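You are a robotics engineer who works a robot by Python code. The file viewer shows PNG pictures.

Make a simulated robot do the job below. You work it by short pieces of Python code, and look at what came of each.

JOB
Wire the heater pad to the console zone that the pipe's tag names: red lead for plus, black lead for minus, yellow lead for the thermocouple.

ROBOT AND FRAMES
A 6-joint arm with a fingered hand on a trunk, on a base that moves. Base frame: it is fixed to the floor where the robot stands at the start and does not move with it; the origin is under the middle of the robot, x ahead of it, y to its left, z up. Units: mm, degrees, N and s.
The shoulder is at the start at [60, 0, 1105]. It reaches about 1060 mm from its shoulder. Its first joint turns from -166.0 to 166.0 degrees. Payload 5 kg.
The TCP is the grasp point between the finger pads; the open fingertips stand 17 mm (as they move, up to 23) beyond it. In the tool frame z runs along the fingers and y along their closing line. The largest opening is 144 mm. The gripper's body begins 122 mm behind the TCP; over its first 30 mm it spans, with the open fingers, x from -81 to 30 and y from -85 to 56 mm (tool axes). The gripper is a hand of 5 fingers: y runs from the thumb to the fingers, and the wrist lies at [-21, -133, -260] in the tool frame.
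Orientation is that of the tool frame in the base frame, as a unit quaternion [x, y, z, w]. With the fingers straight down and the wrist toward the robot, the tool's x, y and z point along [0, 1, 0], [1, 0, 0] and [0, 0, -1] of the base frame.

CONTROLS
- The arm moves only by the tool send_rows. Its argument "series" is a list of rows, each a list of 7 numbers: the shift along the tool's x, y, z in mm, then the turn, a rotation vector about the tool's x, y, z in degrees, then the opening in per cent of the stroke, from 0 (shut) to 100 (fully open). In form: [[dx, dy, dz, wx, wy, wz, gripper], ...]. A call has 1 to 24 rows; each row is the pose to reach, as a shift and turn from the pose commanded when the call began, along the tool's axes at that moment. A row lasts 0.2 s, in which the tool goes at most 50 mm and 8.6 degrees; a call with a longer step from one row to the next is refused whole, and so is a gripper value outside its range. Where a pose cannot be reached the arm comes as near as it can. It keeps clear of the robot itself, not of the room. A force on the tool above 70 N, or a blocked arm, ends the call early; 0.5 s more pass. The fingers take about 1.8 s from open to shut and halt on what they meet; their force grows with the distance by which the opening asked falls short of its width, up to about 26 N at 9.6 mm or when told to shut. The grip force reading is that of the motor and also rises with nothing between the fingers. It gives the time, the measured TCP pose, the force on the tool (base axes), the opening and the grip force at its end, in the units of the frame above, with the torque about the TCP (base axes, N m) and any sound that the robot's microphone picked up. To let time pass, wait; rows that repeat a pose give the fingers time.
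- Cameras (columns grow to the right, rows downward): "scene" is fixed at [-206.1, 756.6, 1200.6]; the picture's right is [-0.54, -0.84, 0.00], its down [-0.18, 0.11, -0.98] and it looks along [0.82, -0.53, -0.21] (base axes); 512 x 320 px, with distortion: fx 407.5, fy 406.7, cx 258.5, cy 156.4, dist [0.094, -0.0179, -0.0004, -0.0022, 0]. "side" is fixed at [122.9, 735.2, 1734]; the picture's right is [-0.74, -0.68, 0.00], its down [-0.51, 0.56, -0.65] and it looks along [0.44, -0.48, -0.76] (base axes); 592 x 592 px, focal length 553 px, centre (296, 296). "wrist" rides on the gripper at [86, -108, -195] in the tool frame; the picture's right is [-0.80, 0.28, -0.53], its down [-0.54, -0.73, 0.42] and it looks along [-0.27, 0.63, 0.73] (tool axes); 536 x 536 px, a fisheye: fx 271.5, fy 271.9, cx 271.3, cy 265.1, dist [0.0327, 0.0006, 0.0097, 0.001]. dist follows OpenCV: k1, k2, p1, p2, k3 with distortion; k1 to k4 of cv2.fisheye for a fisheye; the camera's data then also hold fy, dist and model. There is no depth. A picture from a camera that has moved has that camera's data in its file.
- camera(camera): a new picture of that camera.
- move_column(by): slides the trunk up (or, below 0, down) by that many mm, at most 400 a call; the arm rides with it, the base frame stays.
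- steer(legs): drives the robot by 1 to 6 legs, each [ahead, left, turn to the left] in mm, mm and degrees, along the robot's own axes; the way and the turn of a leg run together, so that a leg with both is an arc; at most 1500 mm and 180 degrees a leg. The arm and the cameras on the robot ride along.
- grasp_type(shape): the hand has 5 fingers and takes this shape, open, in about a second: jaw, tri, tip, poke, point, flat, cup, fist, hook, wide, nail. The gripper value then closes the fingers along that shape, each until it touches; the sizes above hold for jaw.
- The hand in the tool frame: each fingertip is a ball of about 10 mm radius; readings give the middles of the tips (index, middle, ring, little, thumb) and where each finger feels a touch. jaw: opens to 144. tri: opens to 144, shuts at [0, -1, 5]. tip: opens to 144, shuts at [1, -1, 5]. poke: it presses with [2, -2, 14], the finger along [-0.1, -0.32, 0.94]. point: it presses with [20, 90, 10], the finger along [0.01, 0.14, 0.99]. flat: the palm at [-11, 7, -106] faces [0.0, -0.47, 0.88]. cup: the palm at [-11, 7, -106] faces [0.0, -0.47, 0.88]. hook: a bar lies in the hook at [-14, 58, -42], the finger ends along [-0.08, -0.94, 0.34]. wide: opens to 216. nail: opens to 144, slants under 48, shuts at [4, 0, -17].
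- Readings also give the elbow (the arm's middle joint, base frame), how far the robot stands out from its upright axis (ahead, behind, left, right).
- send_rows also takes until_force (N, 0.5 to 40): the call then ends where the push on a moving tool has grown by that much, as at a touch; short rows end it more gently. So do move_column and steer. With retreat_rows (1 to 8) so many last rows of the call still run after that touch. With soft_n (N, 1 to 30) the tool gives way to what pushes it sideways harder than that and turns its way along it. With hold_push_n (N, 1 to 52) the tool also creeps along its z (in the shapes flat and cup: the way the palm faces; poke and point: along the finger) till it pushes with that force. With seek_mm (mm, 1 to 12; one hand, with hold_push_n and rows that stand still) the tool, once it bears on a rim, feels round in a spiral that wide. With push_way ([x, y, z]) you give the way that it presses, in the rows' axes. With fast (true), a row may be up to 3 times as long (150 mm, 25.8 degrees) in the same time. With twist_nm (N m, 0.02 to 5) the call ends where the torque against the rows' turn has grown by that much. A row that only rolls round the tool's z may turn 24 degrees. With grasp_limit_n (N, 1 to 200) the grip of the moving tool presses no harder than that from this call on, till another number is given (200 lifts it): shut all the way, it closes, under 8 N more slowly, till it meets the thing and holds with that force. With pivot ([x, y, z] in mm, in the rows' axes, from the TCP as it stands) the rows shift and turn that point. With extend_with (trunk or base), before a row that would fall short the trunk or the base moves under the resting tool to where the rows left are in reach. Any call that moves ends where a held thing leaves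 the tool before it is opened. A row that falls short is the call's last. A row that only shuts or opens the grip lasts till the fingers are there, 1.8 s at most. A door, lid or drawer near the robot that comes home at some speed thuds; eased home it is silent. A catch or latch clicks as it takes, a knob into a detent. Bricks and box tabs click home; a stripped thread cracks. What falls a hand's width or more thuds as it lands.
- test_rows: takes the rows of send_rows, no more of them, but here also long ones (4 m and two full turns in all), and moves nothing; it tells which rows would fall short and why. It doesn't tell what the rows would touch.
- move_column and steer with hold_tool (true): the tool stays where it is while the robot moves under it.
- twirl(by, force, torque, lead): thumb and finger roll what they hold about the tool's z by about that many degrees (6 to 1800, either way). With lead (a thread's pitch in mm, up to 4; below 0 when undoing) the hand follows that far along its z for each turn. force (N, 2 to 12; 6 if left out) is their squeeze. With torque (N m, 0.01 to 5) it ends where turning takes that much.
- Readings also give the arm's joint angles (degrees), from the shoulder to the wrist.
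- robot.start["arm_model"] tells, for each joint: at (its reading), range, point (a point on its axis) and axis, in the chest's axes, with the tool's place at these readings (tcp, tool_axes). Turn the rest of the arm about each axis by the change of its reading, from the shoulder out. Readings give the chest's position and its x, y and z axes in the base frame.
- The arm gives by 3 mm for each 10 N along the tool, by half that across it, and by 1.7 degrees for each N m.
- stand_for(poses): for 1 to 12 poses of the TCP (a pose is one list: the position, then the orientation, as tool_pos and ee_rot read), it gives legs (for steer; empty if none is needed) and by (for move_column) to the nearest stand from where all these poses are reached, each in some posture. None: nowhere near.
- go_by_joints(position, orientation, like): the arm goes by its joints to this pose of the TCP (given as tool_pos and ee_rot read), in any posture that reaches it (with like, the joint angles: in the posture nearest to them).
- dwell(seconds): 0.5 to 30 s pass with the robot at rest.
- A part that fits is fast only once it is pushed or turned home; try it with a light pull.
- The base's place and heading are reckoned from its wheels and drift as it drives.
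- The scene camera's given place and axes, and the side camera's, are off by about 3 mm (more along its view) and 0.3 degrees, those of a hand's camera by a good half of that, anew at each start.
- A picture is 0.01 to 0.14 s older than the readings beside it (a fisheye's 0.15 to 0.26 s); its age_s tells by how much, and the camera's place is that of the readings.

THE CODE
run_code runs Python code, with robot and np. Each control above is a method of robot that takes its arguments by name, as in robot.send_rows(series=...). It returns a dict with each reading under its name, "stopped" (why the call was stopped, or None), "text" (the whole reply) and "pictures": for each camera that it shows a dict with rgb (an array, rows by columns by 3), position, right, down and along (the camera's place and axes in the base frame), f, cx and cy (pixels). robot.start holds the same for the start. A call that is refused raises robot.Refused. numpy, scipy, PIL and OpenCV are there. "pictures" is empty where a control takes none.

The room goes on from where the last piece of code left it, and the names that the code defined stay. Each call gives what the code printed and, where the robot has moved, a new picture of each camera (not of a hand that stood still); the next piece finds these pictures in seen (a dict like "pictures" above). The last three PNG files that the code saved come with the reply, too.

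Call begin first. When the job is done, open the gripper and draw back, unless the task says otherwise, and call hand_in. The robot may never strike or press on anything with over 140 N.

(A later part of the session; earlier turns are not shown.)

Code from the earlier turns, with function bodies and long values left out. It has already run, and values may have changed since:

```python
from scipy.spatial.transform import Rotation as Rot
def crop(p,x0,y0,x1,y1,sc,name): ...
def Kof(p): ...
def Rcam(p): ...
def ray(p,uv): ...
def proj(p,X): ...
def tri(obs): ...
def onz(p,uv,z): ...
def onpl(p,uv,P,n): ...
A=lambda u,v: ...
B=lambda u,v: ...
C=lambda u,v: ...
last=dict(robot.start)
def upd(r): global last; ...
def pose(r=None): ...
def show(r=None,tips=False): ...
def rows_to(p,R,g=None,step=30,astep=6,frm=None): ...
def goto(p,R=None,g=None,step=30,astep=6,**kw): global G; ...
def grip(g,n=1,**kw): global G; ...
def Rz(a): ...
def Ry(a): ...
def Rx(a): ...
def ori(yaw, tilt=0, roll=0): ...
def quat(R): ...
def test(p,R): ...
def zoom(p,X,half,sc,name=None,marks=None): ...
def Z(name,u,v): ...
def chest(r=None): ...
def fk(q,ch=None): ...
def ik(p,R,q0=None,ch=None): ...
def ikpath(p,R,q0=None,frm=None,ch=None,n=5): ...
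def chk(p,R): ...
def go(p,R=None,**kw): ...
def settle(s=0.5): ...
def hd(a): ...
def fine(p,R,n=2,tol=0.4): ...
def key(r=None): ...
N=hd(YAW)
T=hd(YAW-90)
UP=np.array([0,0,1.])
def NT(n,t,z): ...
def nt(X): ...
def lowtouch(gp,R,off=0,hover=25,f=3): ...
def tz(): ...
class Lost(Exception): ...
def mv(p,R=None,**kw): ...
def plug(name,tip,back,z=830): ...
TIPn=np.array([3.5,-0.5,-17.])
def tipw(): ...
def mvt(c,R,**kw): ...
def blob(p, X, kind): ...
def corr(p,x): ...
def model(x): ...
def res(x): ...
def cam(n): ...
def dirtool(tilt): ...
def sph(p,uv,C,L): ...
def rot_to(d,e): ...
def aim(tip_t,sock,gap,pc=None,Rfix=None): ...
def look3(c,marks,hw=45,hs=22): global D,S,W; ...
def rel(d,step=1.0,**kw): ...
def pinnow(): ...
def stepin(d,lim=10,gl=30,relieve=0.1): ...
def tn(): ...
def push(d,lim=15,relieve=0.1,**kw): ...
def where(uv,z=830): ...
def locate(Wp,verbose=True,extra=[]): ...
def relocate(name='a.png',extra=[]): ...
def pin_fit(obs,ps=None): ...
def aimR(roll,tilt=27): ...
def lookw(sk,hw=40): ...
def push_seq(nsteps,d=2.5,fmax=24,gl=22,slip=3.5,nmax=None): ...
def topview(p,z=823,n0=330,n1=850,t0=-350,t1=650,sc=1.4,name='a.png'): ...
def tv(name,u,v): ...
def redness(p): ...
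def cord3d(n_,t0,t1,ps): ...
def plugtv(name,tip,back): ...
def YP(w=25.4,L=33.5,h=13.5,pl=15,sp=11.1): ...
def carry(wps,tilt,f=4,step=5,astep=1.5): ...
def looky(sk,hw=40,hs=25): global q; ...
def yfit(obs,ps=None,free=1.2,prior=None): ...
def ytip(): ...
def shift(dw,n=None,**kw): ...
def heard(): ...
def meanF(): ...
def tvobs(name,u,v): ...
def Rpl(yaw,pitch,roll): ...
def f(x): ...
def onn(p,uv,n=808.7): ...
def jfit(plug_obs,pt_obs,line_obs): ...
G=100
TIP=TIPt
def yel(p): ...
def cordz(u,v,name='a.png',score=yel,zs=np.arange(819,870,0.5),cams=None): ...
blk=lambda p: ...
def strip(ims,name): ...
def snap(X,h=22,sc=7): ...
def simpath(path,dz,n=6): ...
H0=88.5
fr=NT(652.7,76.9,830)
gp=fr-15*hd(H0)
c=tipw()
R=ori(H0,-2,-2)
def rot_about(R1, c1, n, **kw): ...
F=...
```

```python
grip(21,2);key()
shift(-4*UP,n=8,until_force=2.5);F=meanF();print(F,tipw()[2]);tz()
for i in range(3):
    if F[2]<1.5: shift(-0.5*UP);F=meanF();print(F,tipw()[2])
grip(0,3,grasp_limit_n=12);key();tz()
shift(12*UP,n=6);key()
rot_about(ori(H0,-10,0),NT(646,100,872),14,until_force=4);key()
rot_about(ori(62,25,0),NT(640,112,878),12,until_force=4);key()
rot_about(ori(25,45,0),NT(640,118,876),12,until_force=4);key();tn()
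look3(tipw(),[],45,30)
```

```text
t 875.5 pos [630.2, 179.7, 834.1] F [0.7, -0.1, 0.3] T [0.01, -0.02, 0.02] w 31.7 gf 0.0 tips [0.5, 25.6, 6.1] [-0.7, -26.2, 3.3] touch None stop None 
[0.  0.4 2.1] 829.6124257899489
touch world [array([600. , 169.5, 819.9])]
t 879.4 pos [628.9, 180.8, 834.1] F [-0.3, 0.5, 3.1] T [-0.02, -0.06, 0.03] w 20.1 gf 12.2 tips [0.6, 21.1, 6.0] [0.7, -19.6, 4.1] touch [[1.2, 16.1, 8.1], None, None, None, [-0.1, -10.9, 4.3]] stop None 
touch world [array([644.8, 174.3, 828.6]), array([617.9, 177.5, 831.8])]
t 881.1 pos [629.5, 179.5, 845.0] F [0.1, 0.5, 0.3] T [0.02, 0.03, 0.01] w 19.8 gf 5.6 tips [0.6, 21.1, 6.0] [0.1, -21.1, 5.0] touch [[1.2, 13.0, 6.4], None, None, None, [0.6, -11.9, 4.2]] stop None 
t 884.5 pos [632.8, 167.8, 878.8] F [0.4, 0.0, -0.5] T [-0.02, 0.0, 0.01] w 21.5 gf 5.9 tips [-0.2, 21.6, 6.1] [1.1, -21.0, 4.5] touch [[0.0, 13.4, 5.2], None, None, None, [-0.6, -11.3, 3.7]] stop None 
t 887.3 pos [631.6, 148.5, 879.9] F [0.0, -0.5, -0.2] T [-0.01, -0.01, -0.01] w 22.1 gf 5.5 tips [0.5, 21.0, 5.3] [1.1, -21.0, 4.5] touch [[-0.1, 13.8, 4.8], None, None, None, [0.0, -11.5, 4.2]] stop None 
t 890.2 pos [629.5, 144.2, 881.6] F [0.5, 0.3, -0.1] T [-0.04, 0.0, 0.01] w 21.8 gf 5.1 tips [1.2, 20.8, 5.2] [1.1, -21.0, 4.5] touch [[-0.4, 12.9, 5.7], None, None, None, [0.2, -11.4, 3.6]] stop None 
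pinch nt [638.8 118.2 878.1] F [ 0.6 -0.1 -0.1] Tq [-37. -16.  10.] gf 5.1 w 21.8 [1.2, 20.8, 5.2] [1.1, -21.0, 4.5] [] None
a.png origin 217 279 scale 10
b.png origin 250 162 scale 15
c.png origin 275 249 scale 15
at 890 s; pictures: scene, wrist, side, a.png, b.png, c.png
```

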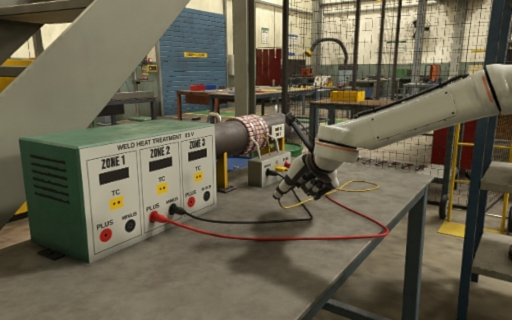

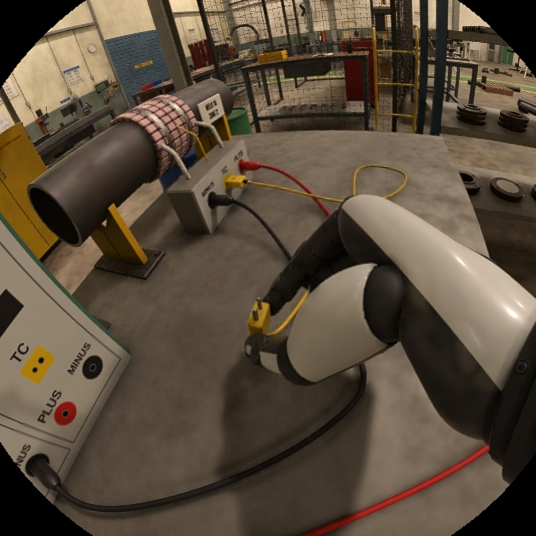

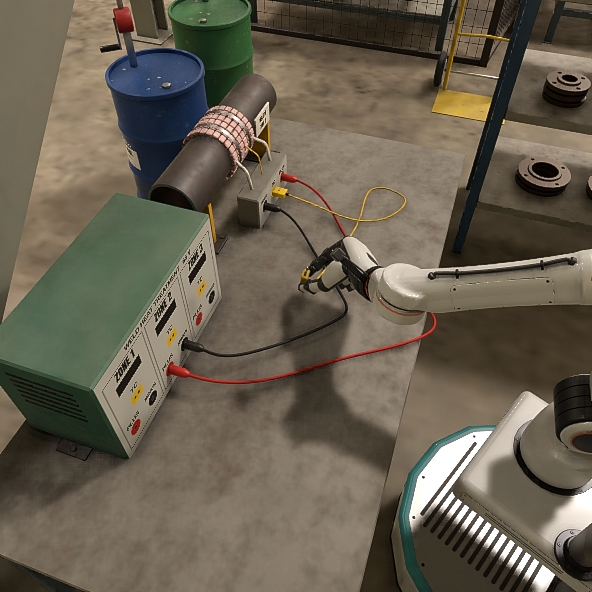

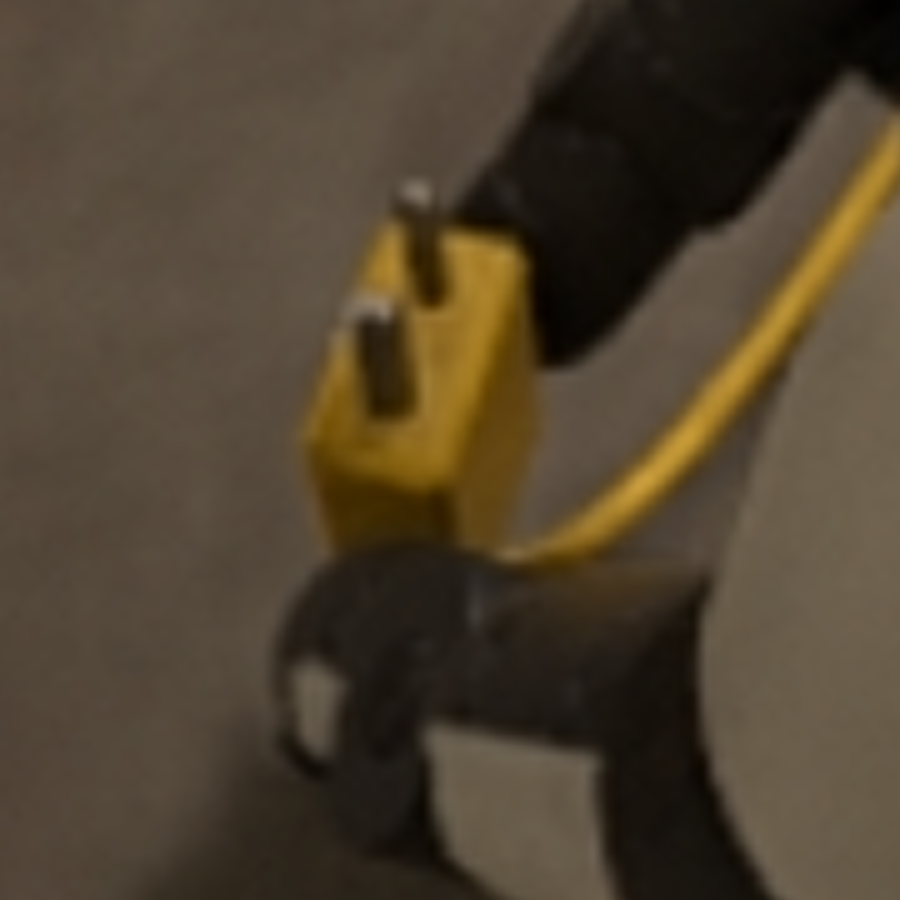

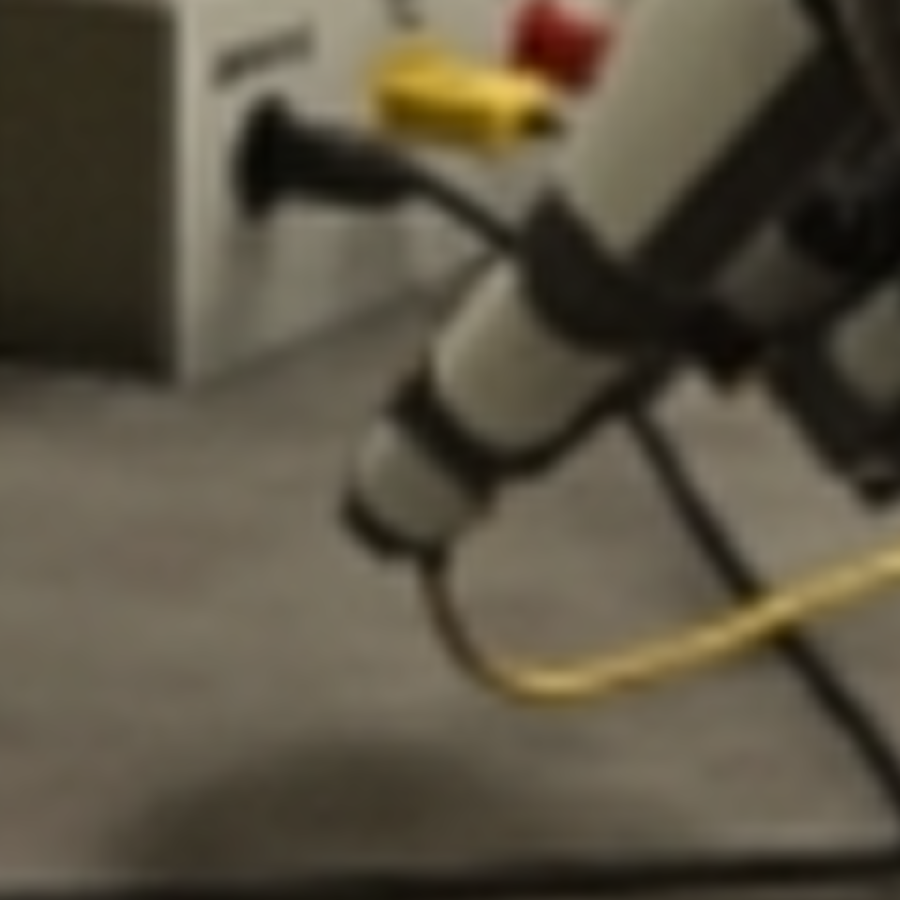

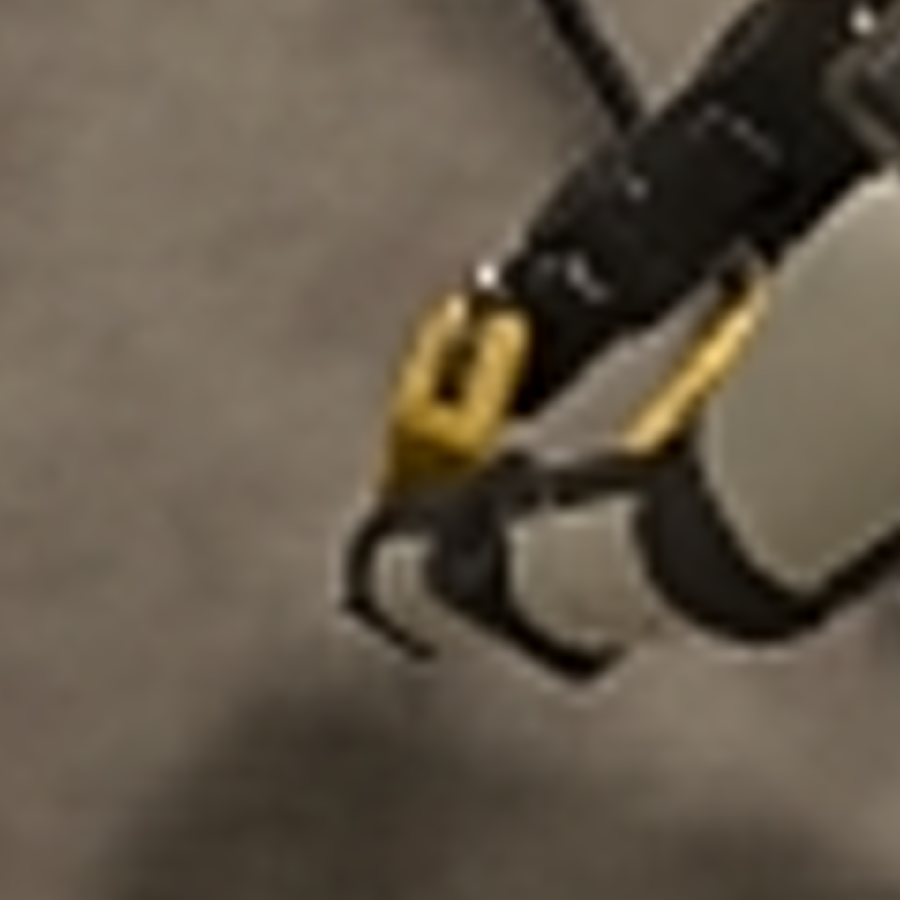

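```python
shift(-24*UP-10*N-5*T,n=12,until_force=3);key();tn()
shift(-10*UP-6*N,n=10,until_force=3);key();tn()
look3(tipw(),[],45,30)
```

```text
t 892.9 pos [619.0, 145.8, 856.7] F [-0.2, -0.1, 1.1] T [0.01, -0.01, -0.03] w 21.7 gf 5.3 tips [1.2, 20.8, 5.2] [1.1, -21.0, 4.5] touch [[-0.4, 13.2, 4.6], None, None, None, [0.5, -11.9, 4.4]] stop None 
pinch nt [629.8 112.5 853.2] F [-0.2  0.   1.1] Tq [  5.  13. -30.] gf 5.3 w 21.7 [1.2, 20.8, 5.2] [1.1, -21.0, 4.5] [] None
t 895.4 pos [613.5, 141.9, 847.8] F [-1.0, -0.2, 2.7] T [0.01, -0.02, -0.02] w 21.7 gf 9.7 tips [1.2, 20.8, 5.2] [1.1, -21.0, 4.5] touch [[-0.1, 13.3, 5.2], None, None, None, [0.3, -12.2, 3.7]] stop None 
pinch nt [623.2 113.9 844.3] F [-1.  -0.2  2.7] Tq [  1.  22. -20.] gf 9.7 w 21.7 [1.2, 20.8, 5.2] [1.1, -21.0, 4.5] [] None
a.png origin 218 278 scale 10
b.png origin 254 176 scale 15
c.png origin 281 263 scale 15
at 896 s; pictures: scene, wrist, side, a.png, b.png, c.png
```

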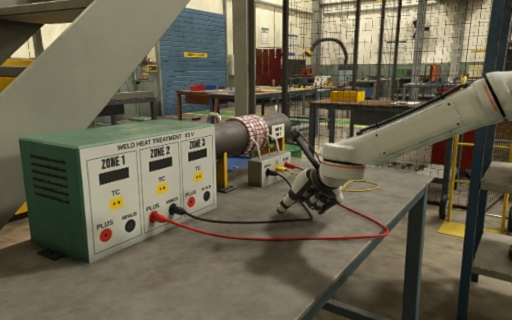

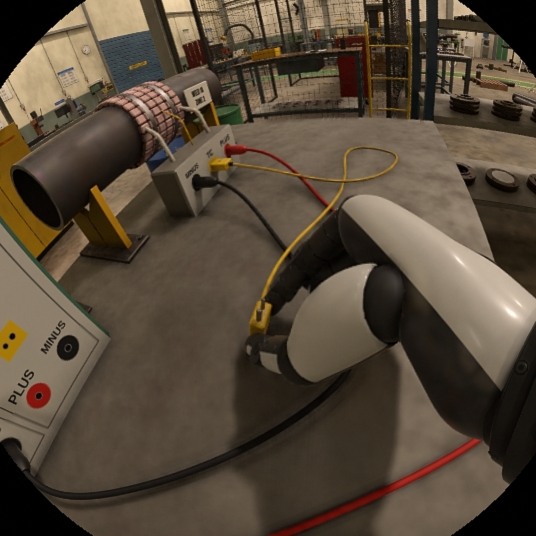

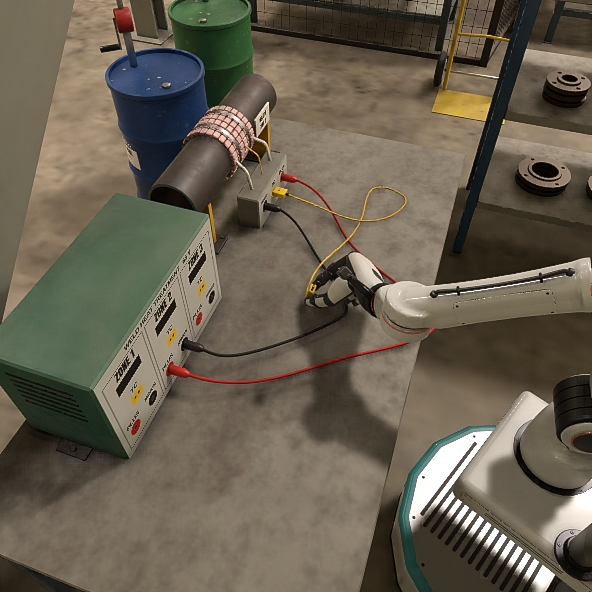

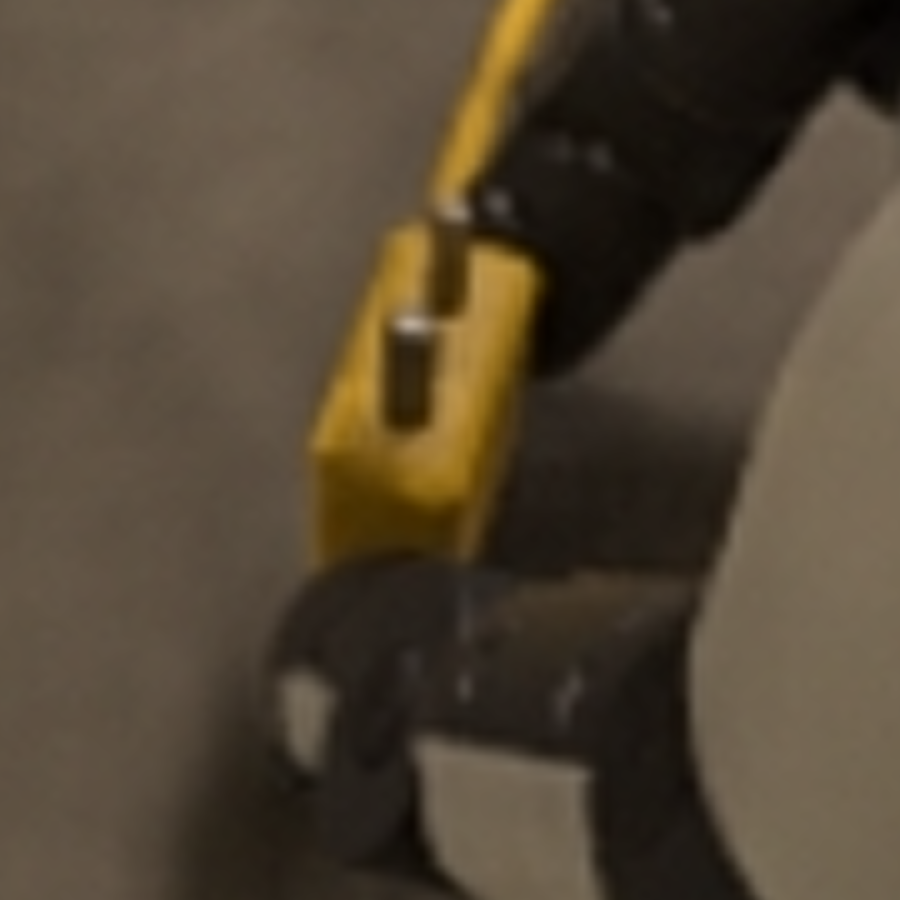

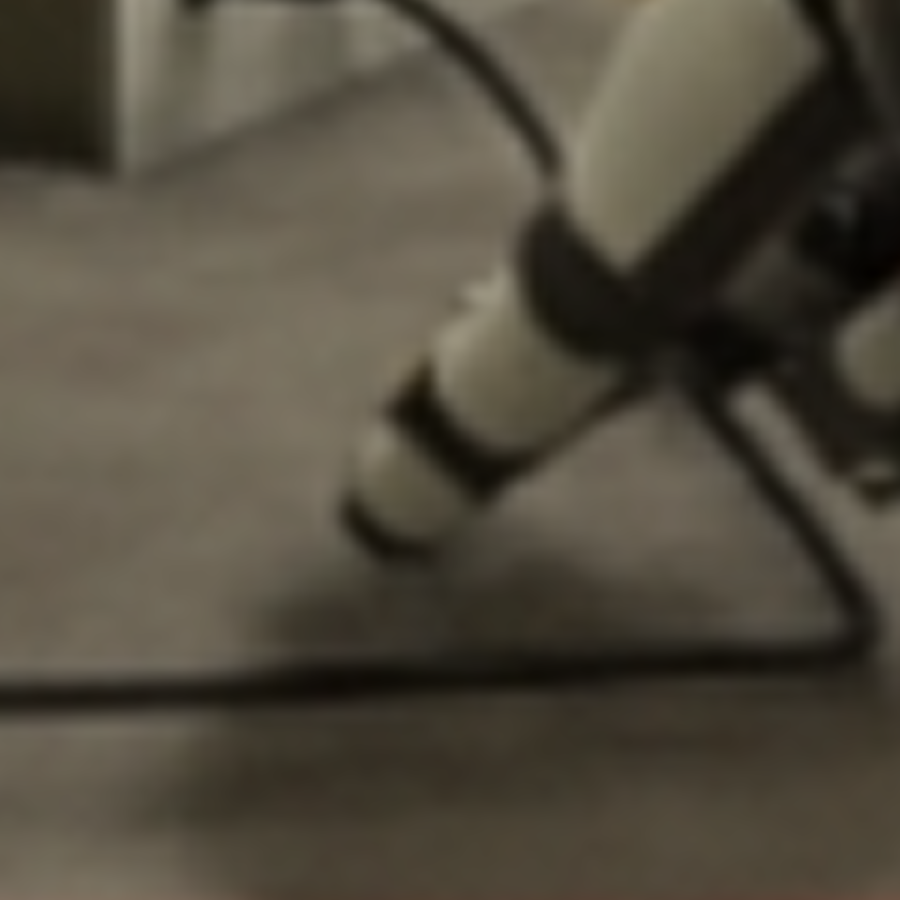

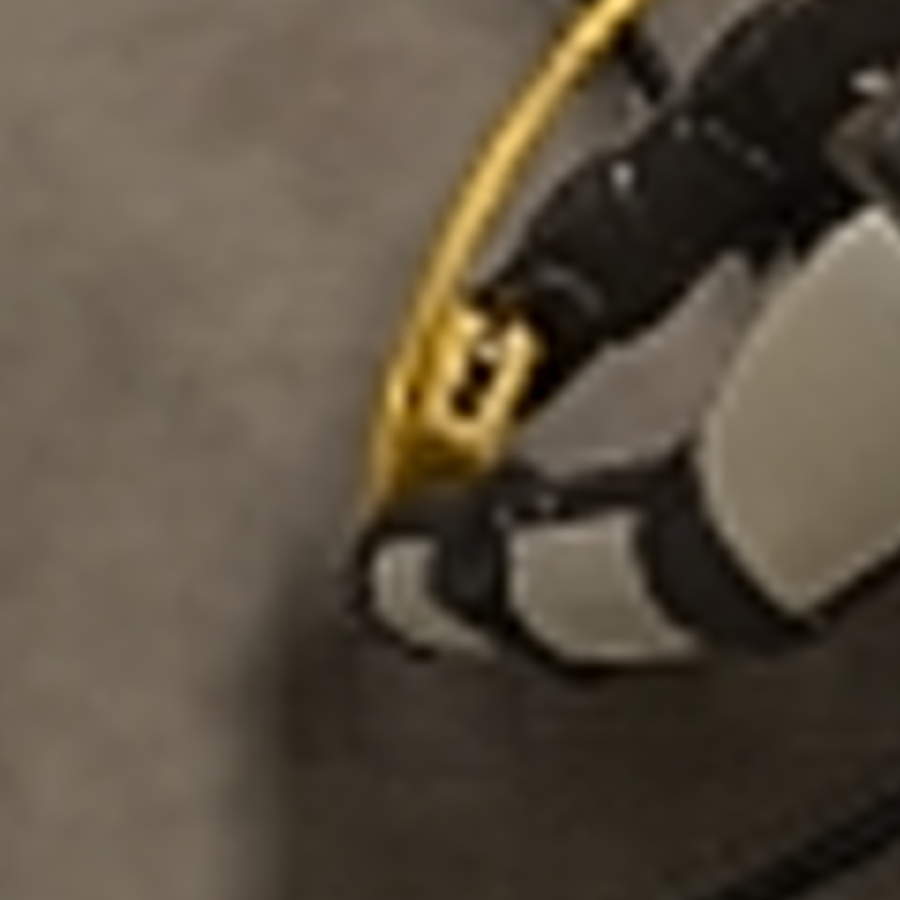

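```python
Hh=hd(25)
for db,dz,tl in [(7,3,44),(6,4,42),(4,4,39)]:
    rot_about(ori(25,tl,0),tipw()-db*Hh-dz*UP,6,until_force=5);key();tn()
    if last['stopped']: break
look3(tipw(),[],45,30)
```

```text
t 897.5 pos [606.6, 138.8, 843.9] F [-0.2, -0.5, 1.1] T [0.03, -0.08, -0.03] w 20.6 gf 5.4 tips [0.6, 18.7, 4.5] [0.3, -18.4, 3.4] touch [[1.1, 14.9, 5.4], None, None, None, [0.6, -10.3, 4.1]] stop None 
pinch nt [615.6 114.  840.4] F [-0.4  0.4  1.1] Tq [ -4.  85. -30.] gf 5.4 w 20.6 [0.6, 18.7, 4.5] [0.3, -18.4, 3.4] [] None
t 899.1 pos [600.5, 137.4, 839.8] F [0.4, -0.7, 0.6] T [-0.02, 0.02, -0.05] w 19.9 gf 5.2 tips [1.4, 18.4, 4.6] [0.4, -18.8, 3.0] touch [[0.9, 13.3, 4.3], None, None, None, [0.2, -12.2, 3.5]] stop None 
pinch nt [609.3 112.8 836.1] F [0.1 0.8 0.6] Tq [-10. -26. -50.] gf 5.2 w 19.9 [1.4, 18.4, 4.6] [0.4, -18.8, 3.0] [] None
t 900.9 pos [598.4, 136.5, 837.2] F [-0.7, -0.5, 1.8] T [0.04, 0.0, 0.03] w 19.9 gf 7.8 tips [1.3, 19.1, 4.8] [1.3, -18.8, 3.5] touch [[2.4, 13.2, 4.5], None, None, None, [-2.3, -15.4, 8.8]] stop None 
pinch nt [606.8 112.8 833.3] F [-0.8  0.2  1.8] Tq [37. 16. 30.] gf 7.8 w 19.9 [1.3, 19.1, 4.8] [1.3, -18.8, 3.5] [] None
a.png origin 215 278 scale 10
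b.png origin 259 181 scale 15
c.png origin 288 269 scale 15
at 901 s; pictures: scene, wrist, side, a.png, b.png, c.png
```

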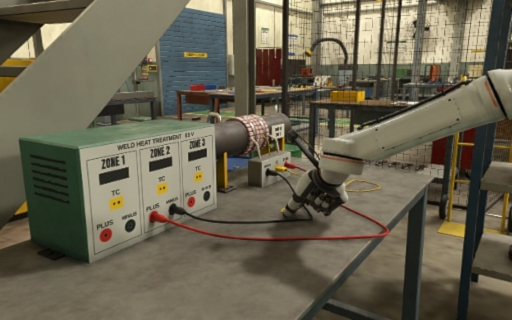

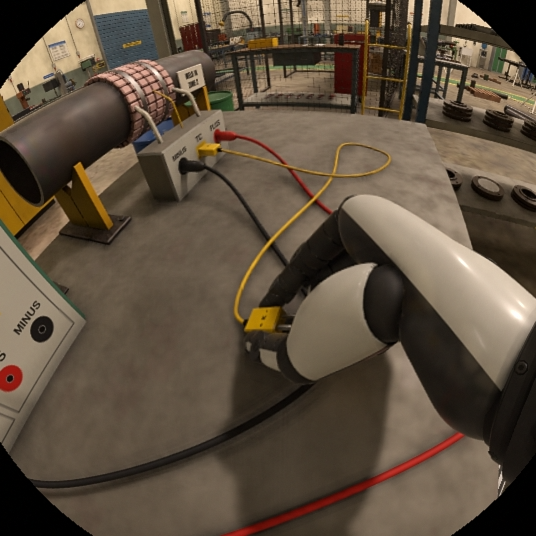

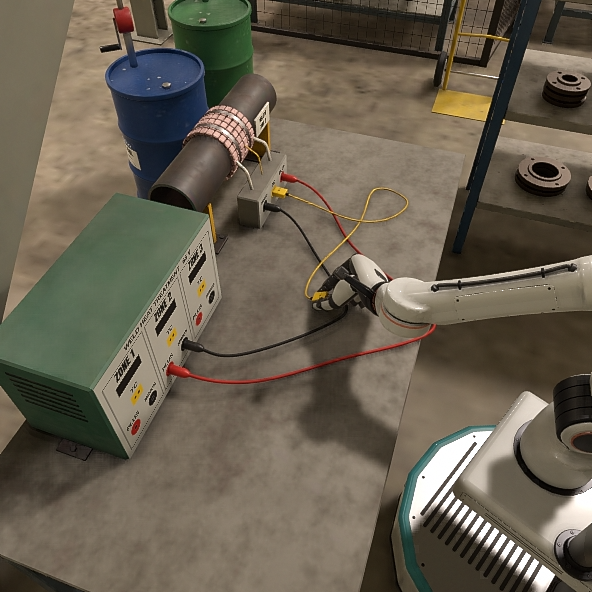

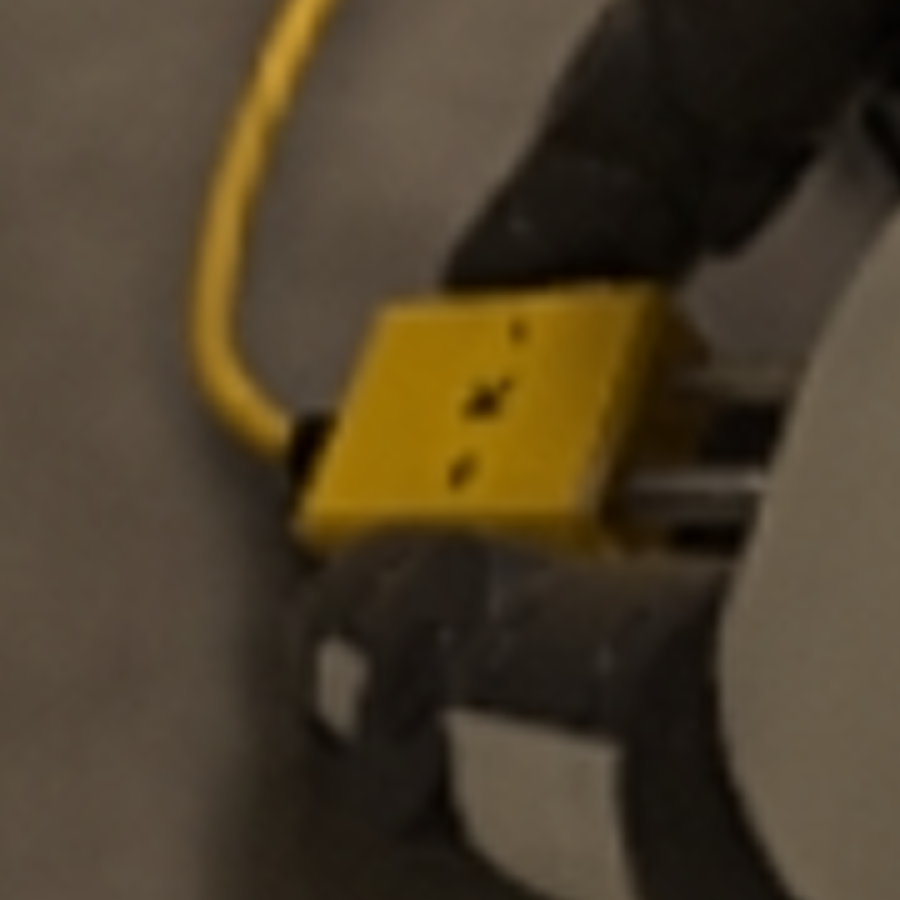

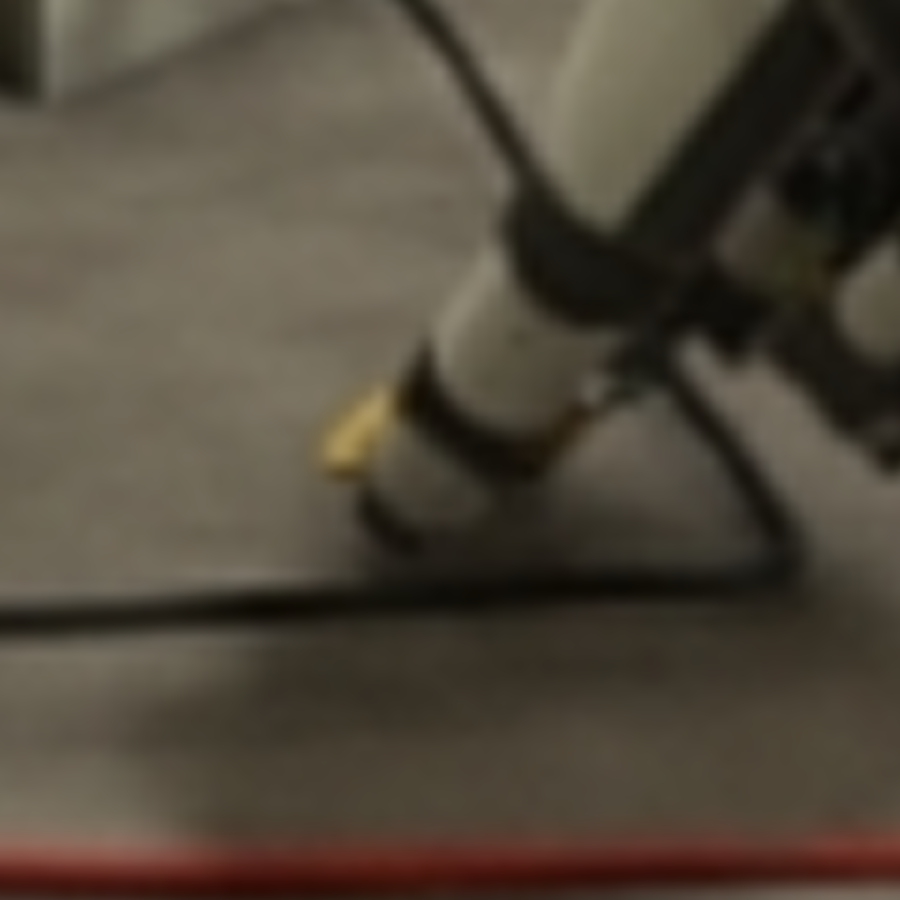

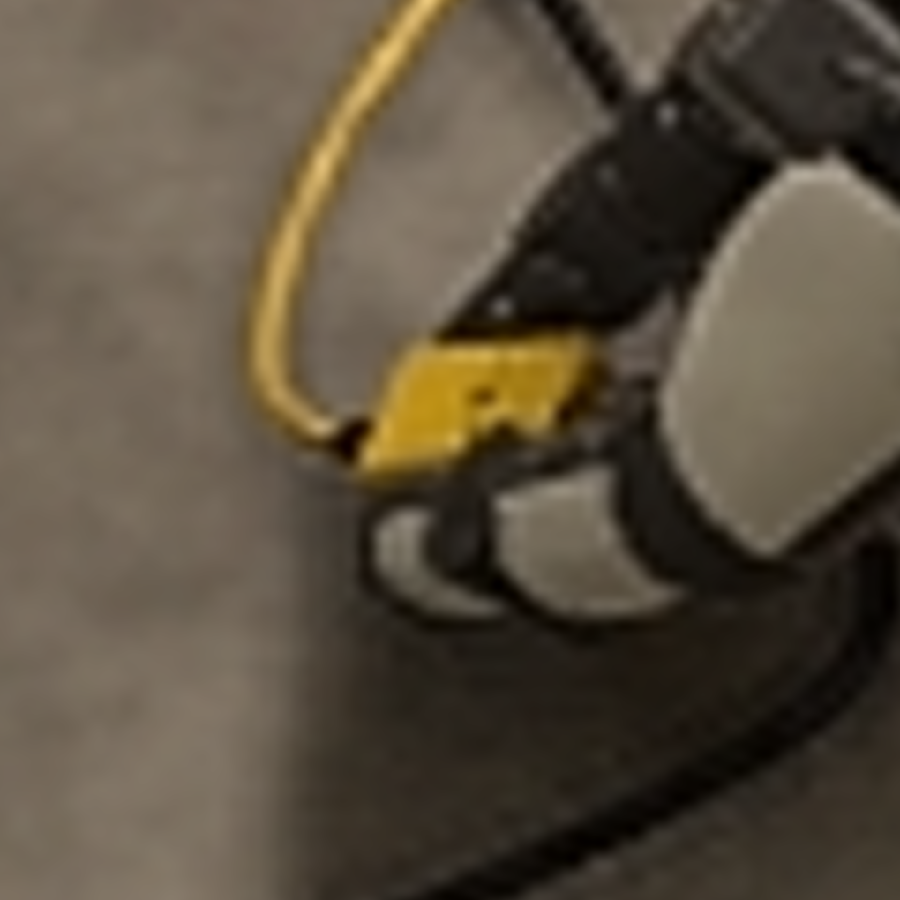

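```python
shift(1.0*UP)
grip(17,1);grip(24,2);key()
shift(30*UP,n=10,until_force=3);key()
mvt(NT(610,125,900),ori(60,15,0),step=15,astep=5)
mvt(NT(640,130,900),ori(130,10,0),step=15,astep=5)
mvt(NT(640,120,890),ori(185,10,0),step=15,astep=5);settle()
W=cam('wrist');S=cam('scene');D=cam('side')
topview(W,833,550,680,50,180,7,'a.png');zoom(S,NT(610,113,828),25,18,'b.png')
```

```text
t 907.3 pos [598.1, 136.6, 836.4] F [-0.1, 0.4, 1.0] T [0.06, 0.02, 0.01] w 39.8 gf 0.0 tips [0.6, 28.3, 5.4] [0.2, -31.9, 4.3] touch [None, None, None, None, [-8.8, -33.2, 15.8]] stop None 
t 909.8 pos [598.2, 136.2, 867.4] F [0.2, -0.2, 0.3] T [-0.02, 0.01, 0.01] w 37.2 gf 0.1 tips [0.6, 28.3, 5.4] [-0.3, -28.1, 4.0] touch None stop None 
b.png origin 263 188 scale 18
at 919 s; pictures: scene, wrist, side, a.png, b.png
```

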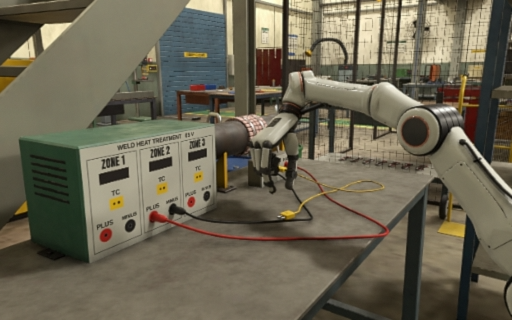

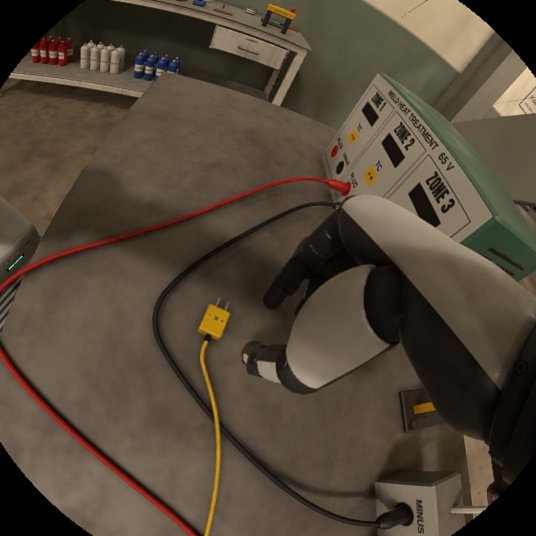

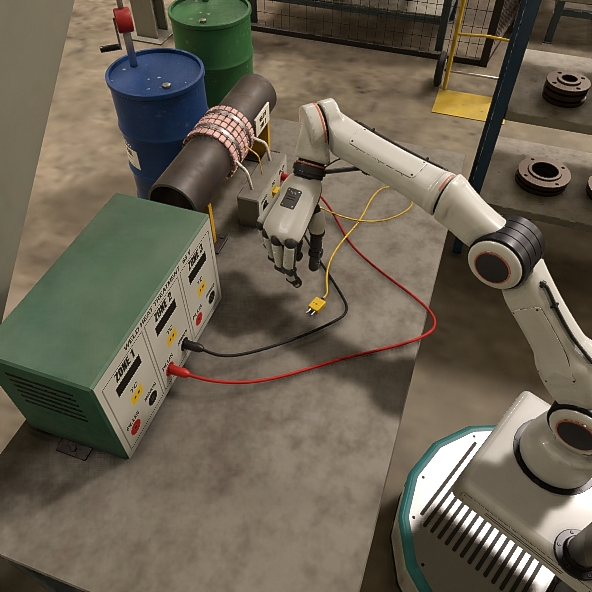

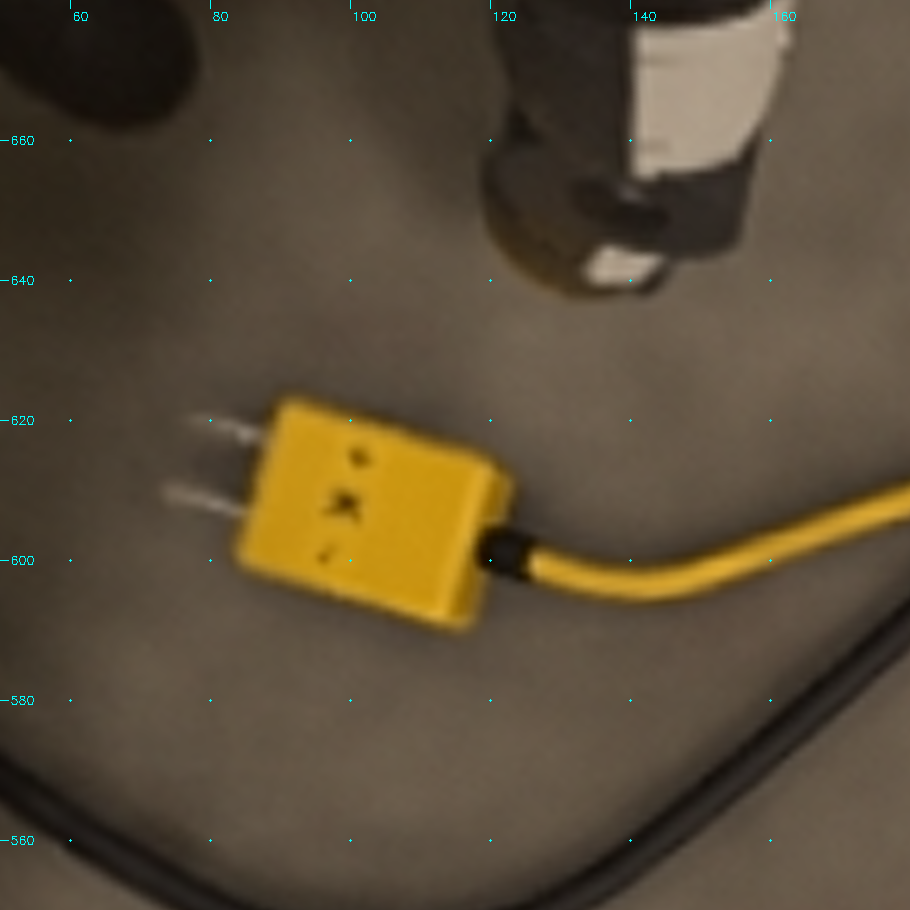

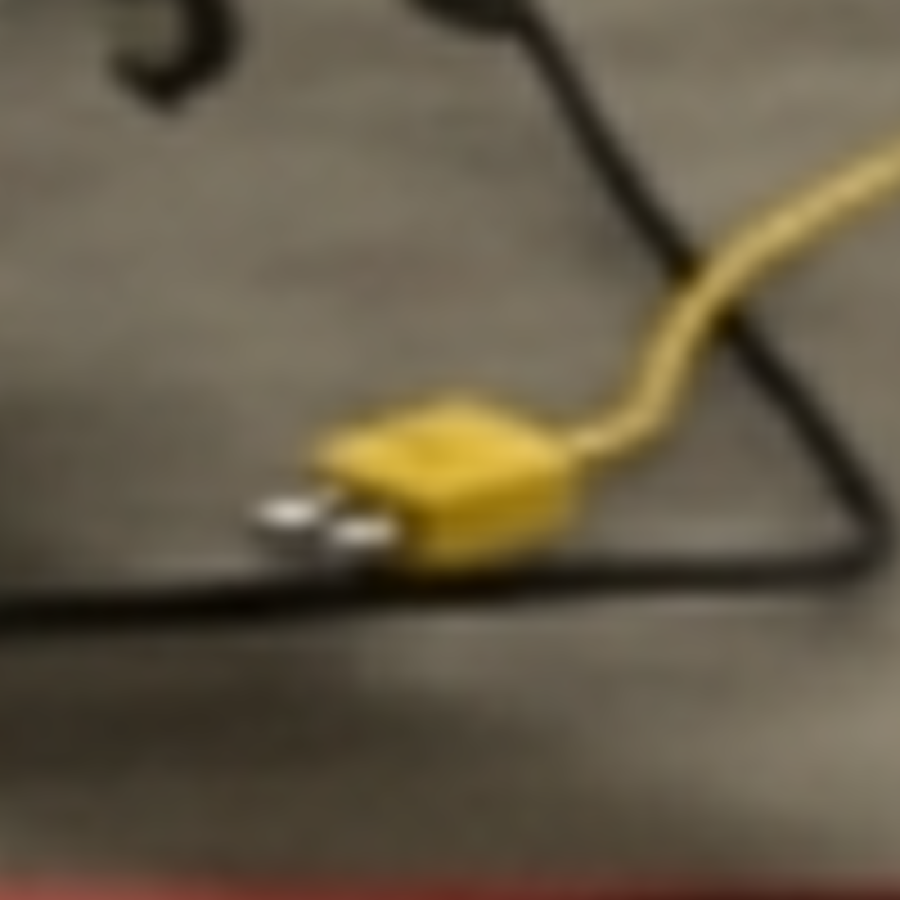

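```python
H0=96.4;fr=NT(611.6,86.9,830)
mvt(NT(615,110,880),ori(130,6,0),step=15,astep=5)
R=ori(H0,6,0);gp=fr-17*hd(H0)
lowtouch(gp,R,hover=22,f=3);F=meanF();print(F);tn()
shift(-0.5*UP)
grip(0,3,grasp_limit_n=9);key()
shift(4*UP,n=3)
rot_about(ori(92,6,0),NT(655,92,836),14,until_force=4);key()
shift(-7*UP,n=10,until_force=2.5);key()
grip(24,2);shift(25*UP,n=5);settle()
W=cam('wrist');S=cam('scene');D=cam('side')
topview(W,833,600,710,30,140,8,'a.png');zoom(S,NT(655,92,828),25,18,'b.png')
```

```text
STOPPED stopped in row 10: the force on the tool changed by as much as was asked; the commanded pose now lies on the row's line, as far along as the tool got
t 928.0 pos [597.7, 146.6, 837.4] F [0.5, 0.0, -0.2] T [0.05, 0.02, 0.0] w 36.0 gf 7.8 tips [1.1, 21.6, 3.6] [2.0, -22.9, 2.7] touch [[1.3, 13.4, 4.5], None, None, None, [-0.2, -12.0, 3.7]] stop stopped in row 10: the force on the tool changed by as much as was asked; the commanded pose now lies on the row's line, as far along as the tool got 
touch z [np.float64(833.0), None, None, None, np.float64(833.8)]
[-0.  -0.1 -0. ]
pinch nt [606.4 102.9 832.5] F [ 0.7 -0.6 -0.6] Tq [  1.  22. -10.] gf 0.0 w 30.5 [0.6, 24.1, 4.5] [-0.4, -24.3, 4.4] [] None
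t 930.3 pos [599.3, 147.1, 838.0] F [0.6, -0.7, 1.0] T [0.01, -0.04, 0.0] w 21.5 gf 9.0 tips [1.6, 21.5, 5.7] [0.2, -20.6, 3.7] touch [[2.8, 16.2, 8.3], None, None, None, [-0.1, -11.7, 3.3]] stop None 
t 934.7 pos [637.4, 177.4, 841.4] F [0.2, 0.1, -0.1] T [0.02, 0.0, 0.03] w 17.9 gf 9.2 tips [1.6, 21.5, 5.7] [0.2, -20.6, 3.7] touch [[0.8, 12.9, 5.3], None, None, None, [0.0, -12.1, 4.3]] stop None 
t 936.8 pos [638.5, 176.6, 837.3] F [0.9, -0.4, 1.0] T [0.04, -0.02, 0.01] w 17.7 gf 9.4 tips [1.6, 21.5, 5.7] [0.6, -19.8, 3.7] touch [[0.9, 13.2, 7.1], None, None, None, [0.5, -12.3, 4.1]] stop stopped in row 8: the force on the tool changed by as much as was asked; the commanded pose now lies on the row's line, as far along as the tool got 
b.png origin 244 187 scale 18
at 940 s; pictures: scene, wrist, side, a.png, b.png
```

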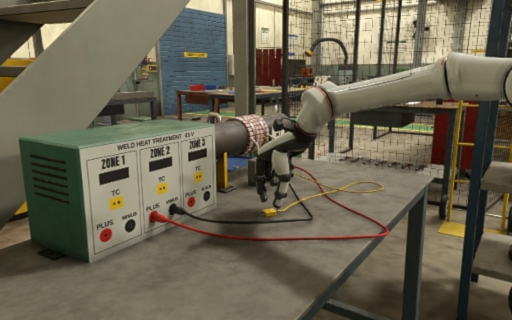

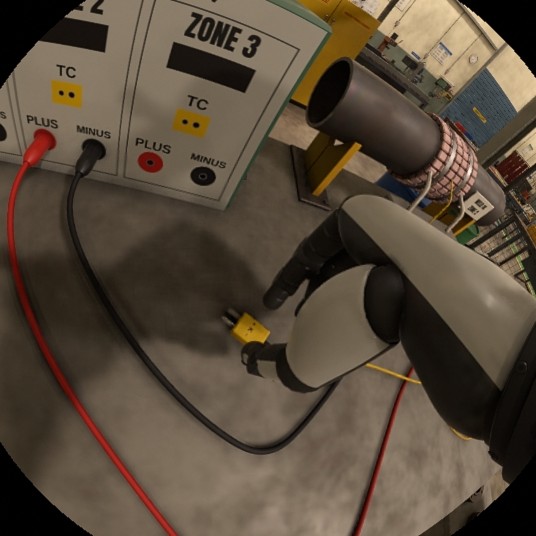

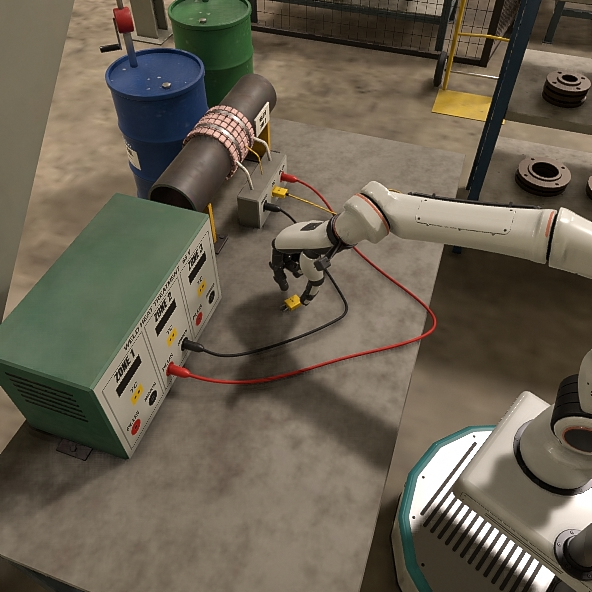

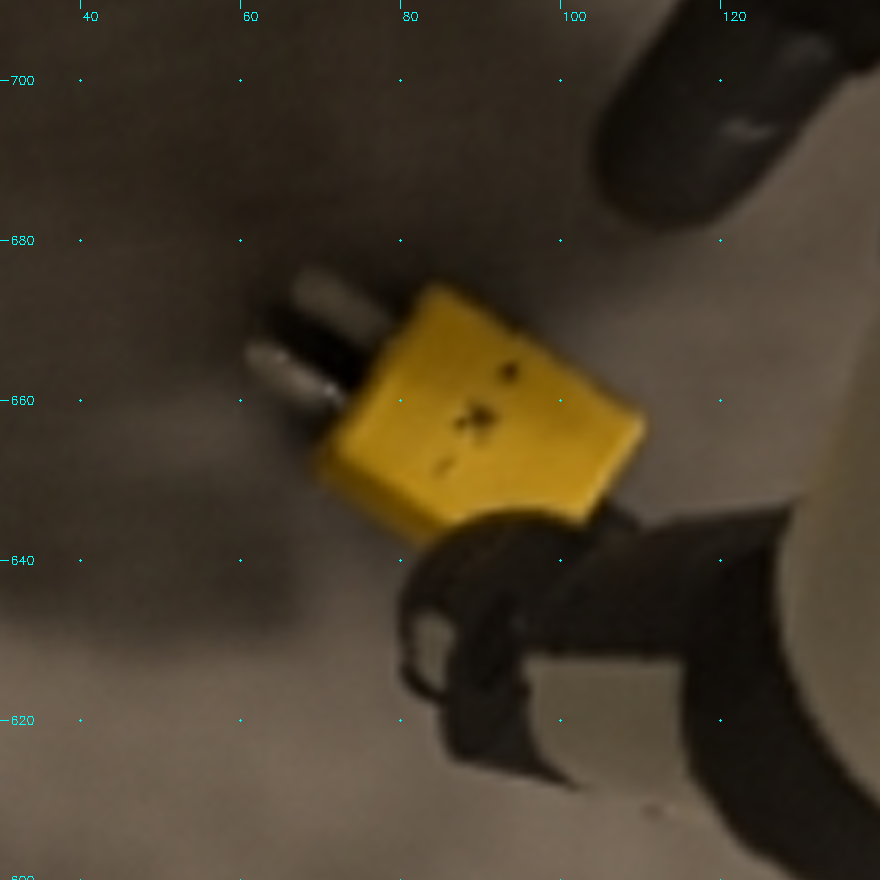

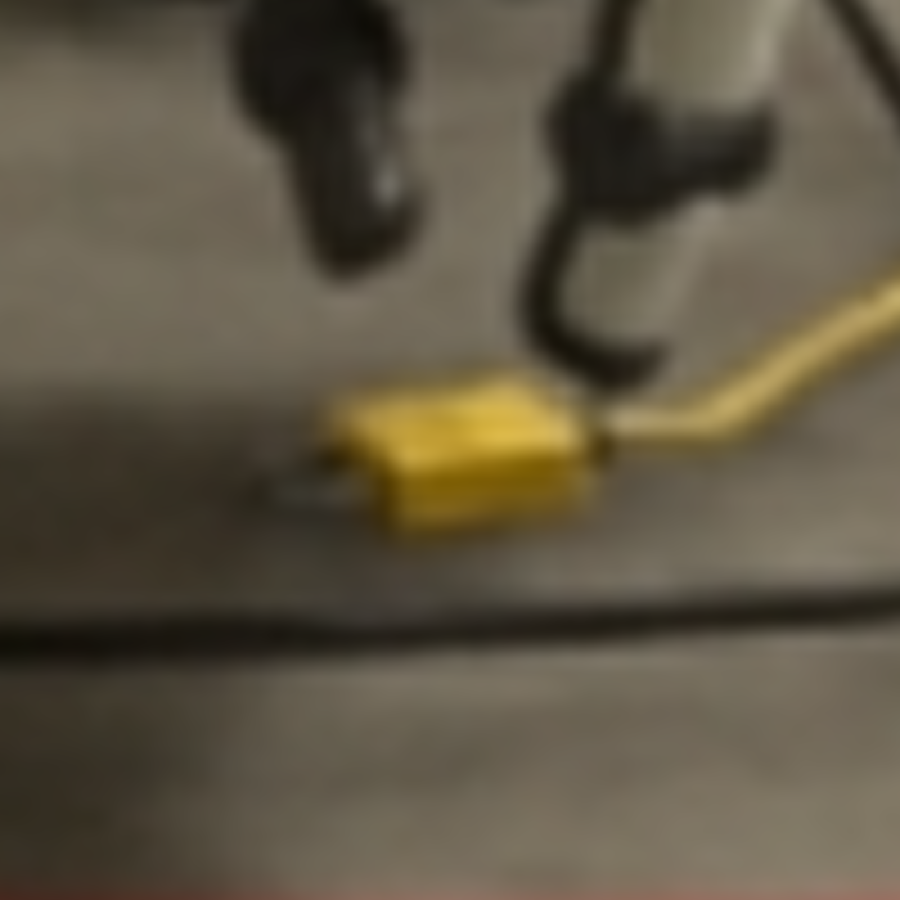

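```python
H0=81;fr=NT(664.9,77.5,830)
shift(25*UP,n=4)
upd(robot.grasp_type(shape='nail'));TIP=TIPn
grip(26,2,grasp_limit_n=12);key()
R=ori(H0,20,0);gp=fr-20*hd(H0)
lowtouch(gp,R,hover=25,f=3);F=meanF();print(F);tn();tz()
look3(gp,[],45,30)
```

```text
t 944.6 pos [637.7, 176.3, 887.5] F [-0.3, -0.1, 0.2] T [-0.03, -0.01, -0.01] w 38.6 gf 0.2 tips [2.2, 28.9, -15.1] [2.3, -32.3, -18.2] touch None stop None 
STOPPED stopped in row 9: the force on the tool changed by as much as was asked; the commanded pose now lies on the row's line, as far along as the tool got
t 950.7 pos [640.4, 176.4, 814.6] F [0.9, -0.2, -0.2] T [0.02, 0.0, 0.01] w 38.5 gf 0.1 tips [2.5, 29.6, -16.4] [3.5, -29.0, -18.1] touch None stop stopped in row 9: the force on the tool changed by as much as was asked; the commanded pose now lies on the row's line, as far along as the tool got 
[ 0.1 -0.  -0.4]
pinch nt [656.1  95.6 832.6] F [ 0.2 -1.   1.2] Tq [-20. -30. -40.] gf 0.1 w 37.0 [2.5, 29.6, -16.4] [3.5, -29.0, -18.1] [] None
touch world [array([661.8, 167.5, 819.9])]
a.png origin 226 271 scale 10
b.png origin 240 181 scale 15
c.png origin 264 271 scale 15
at 951 s; pictures: scene, wrist, side, a.png, b.png, c.png
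```

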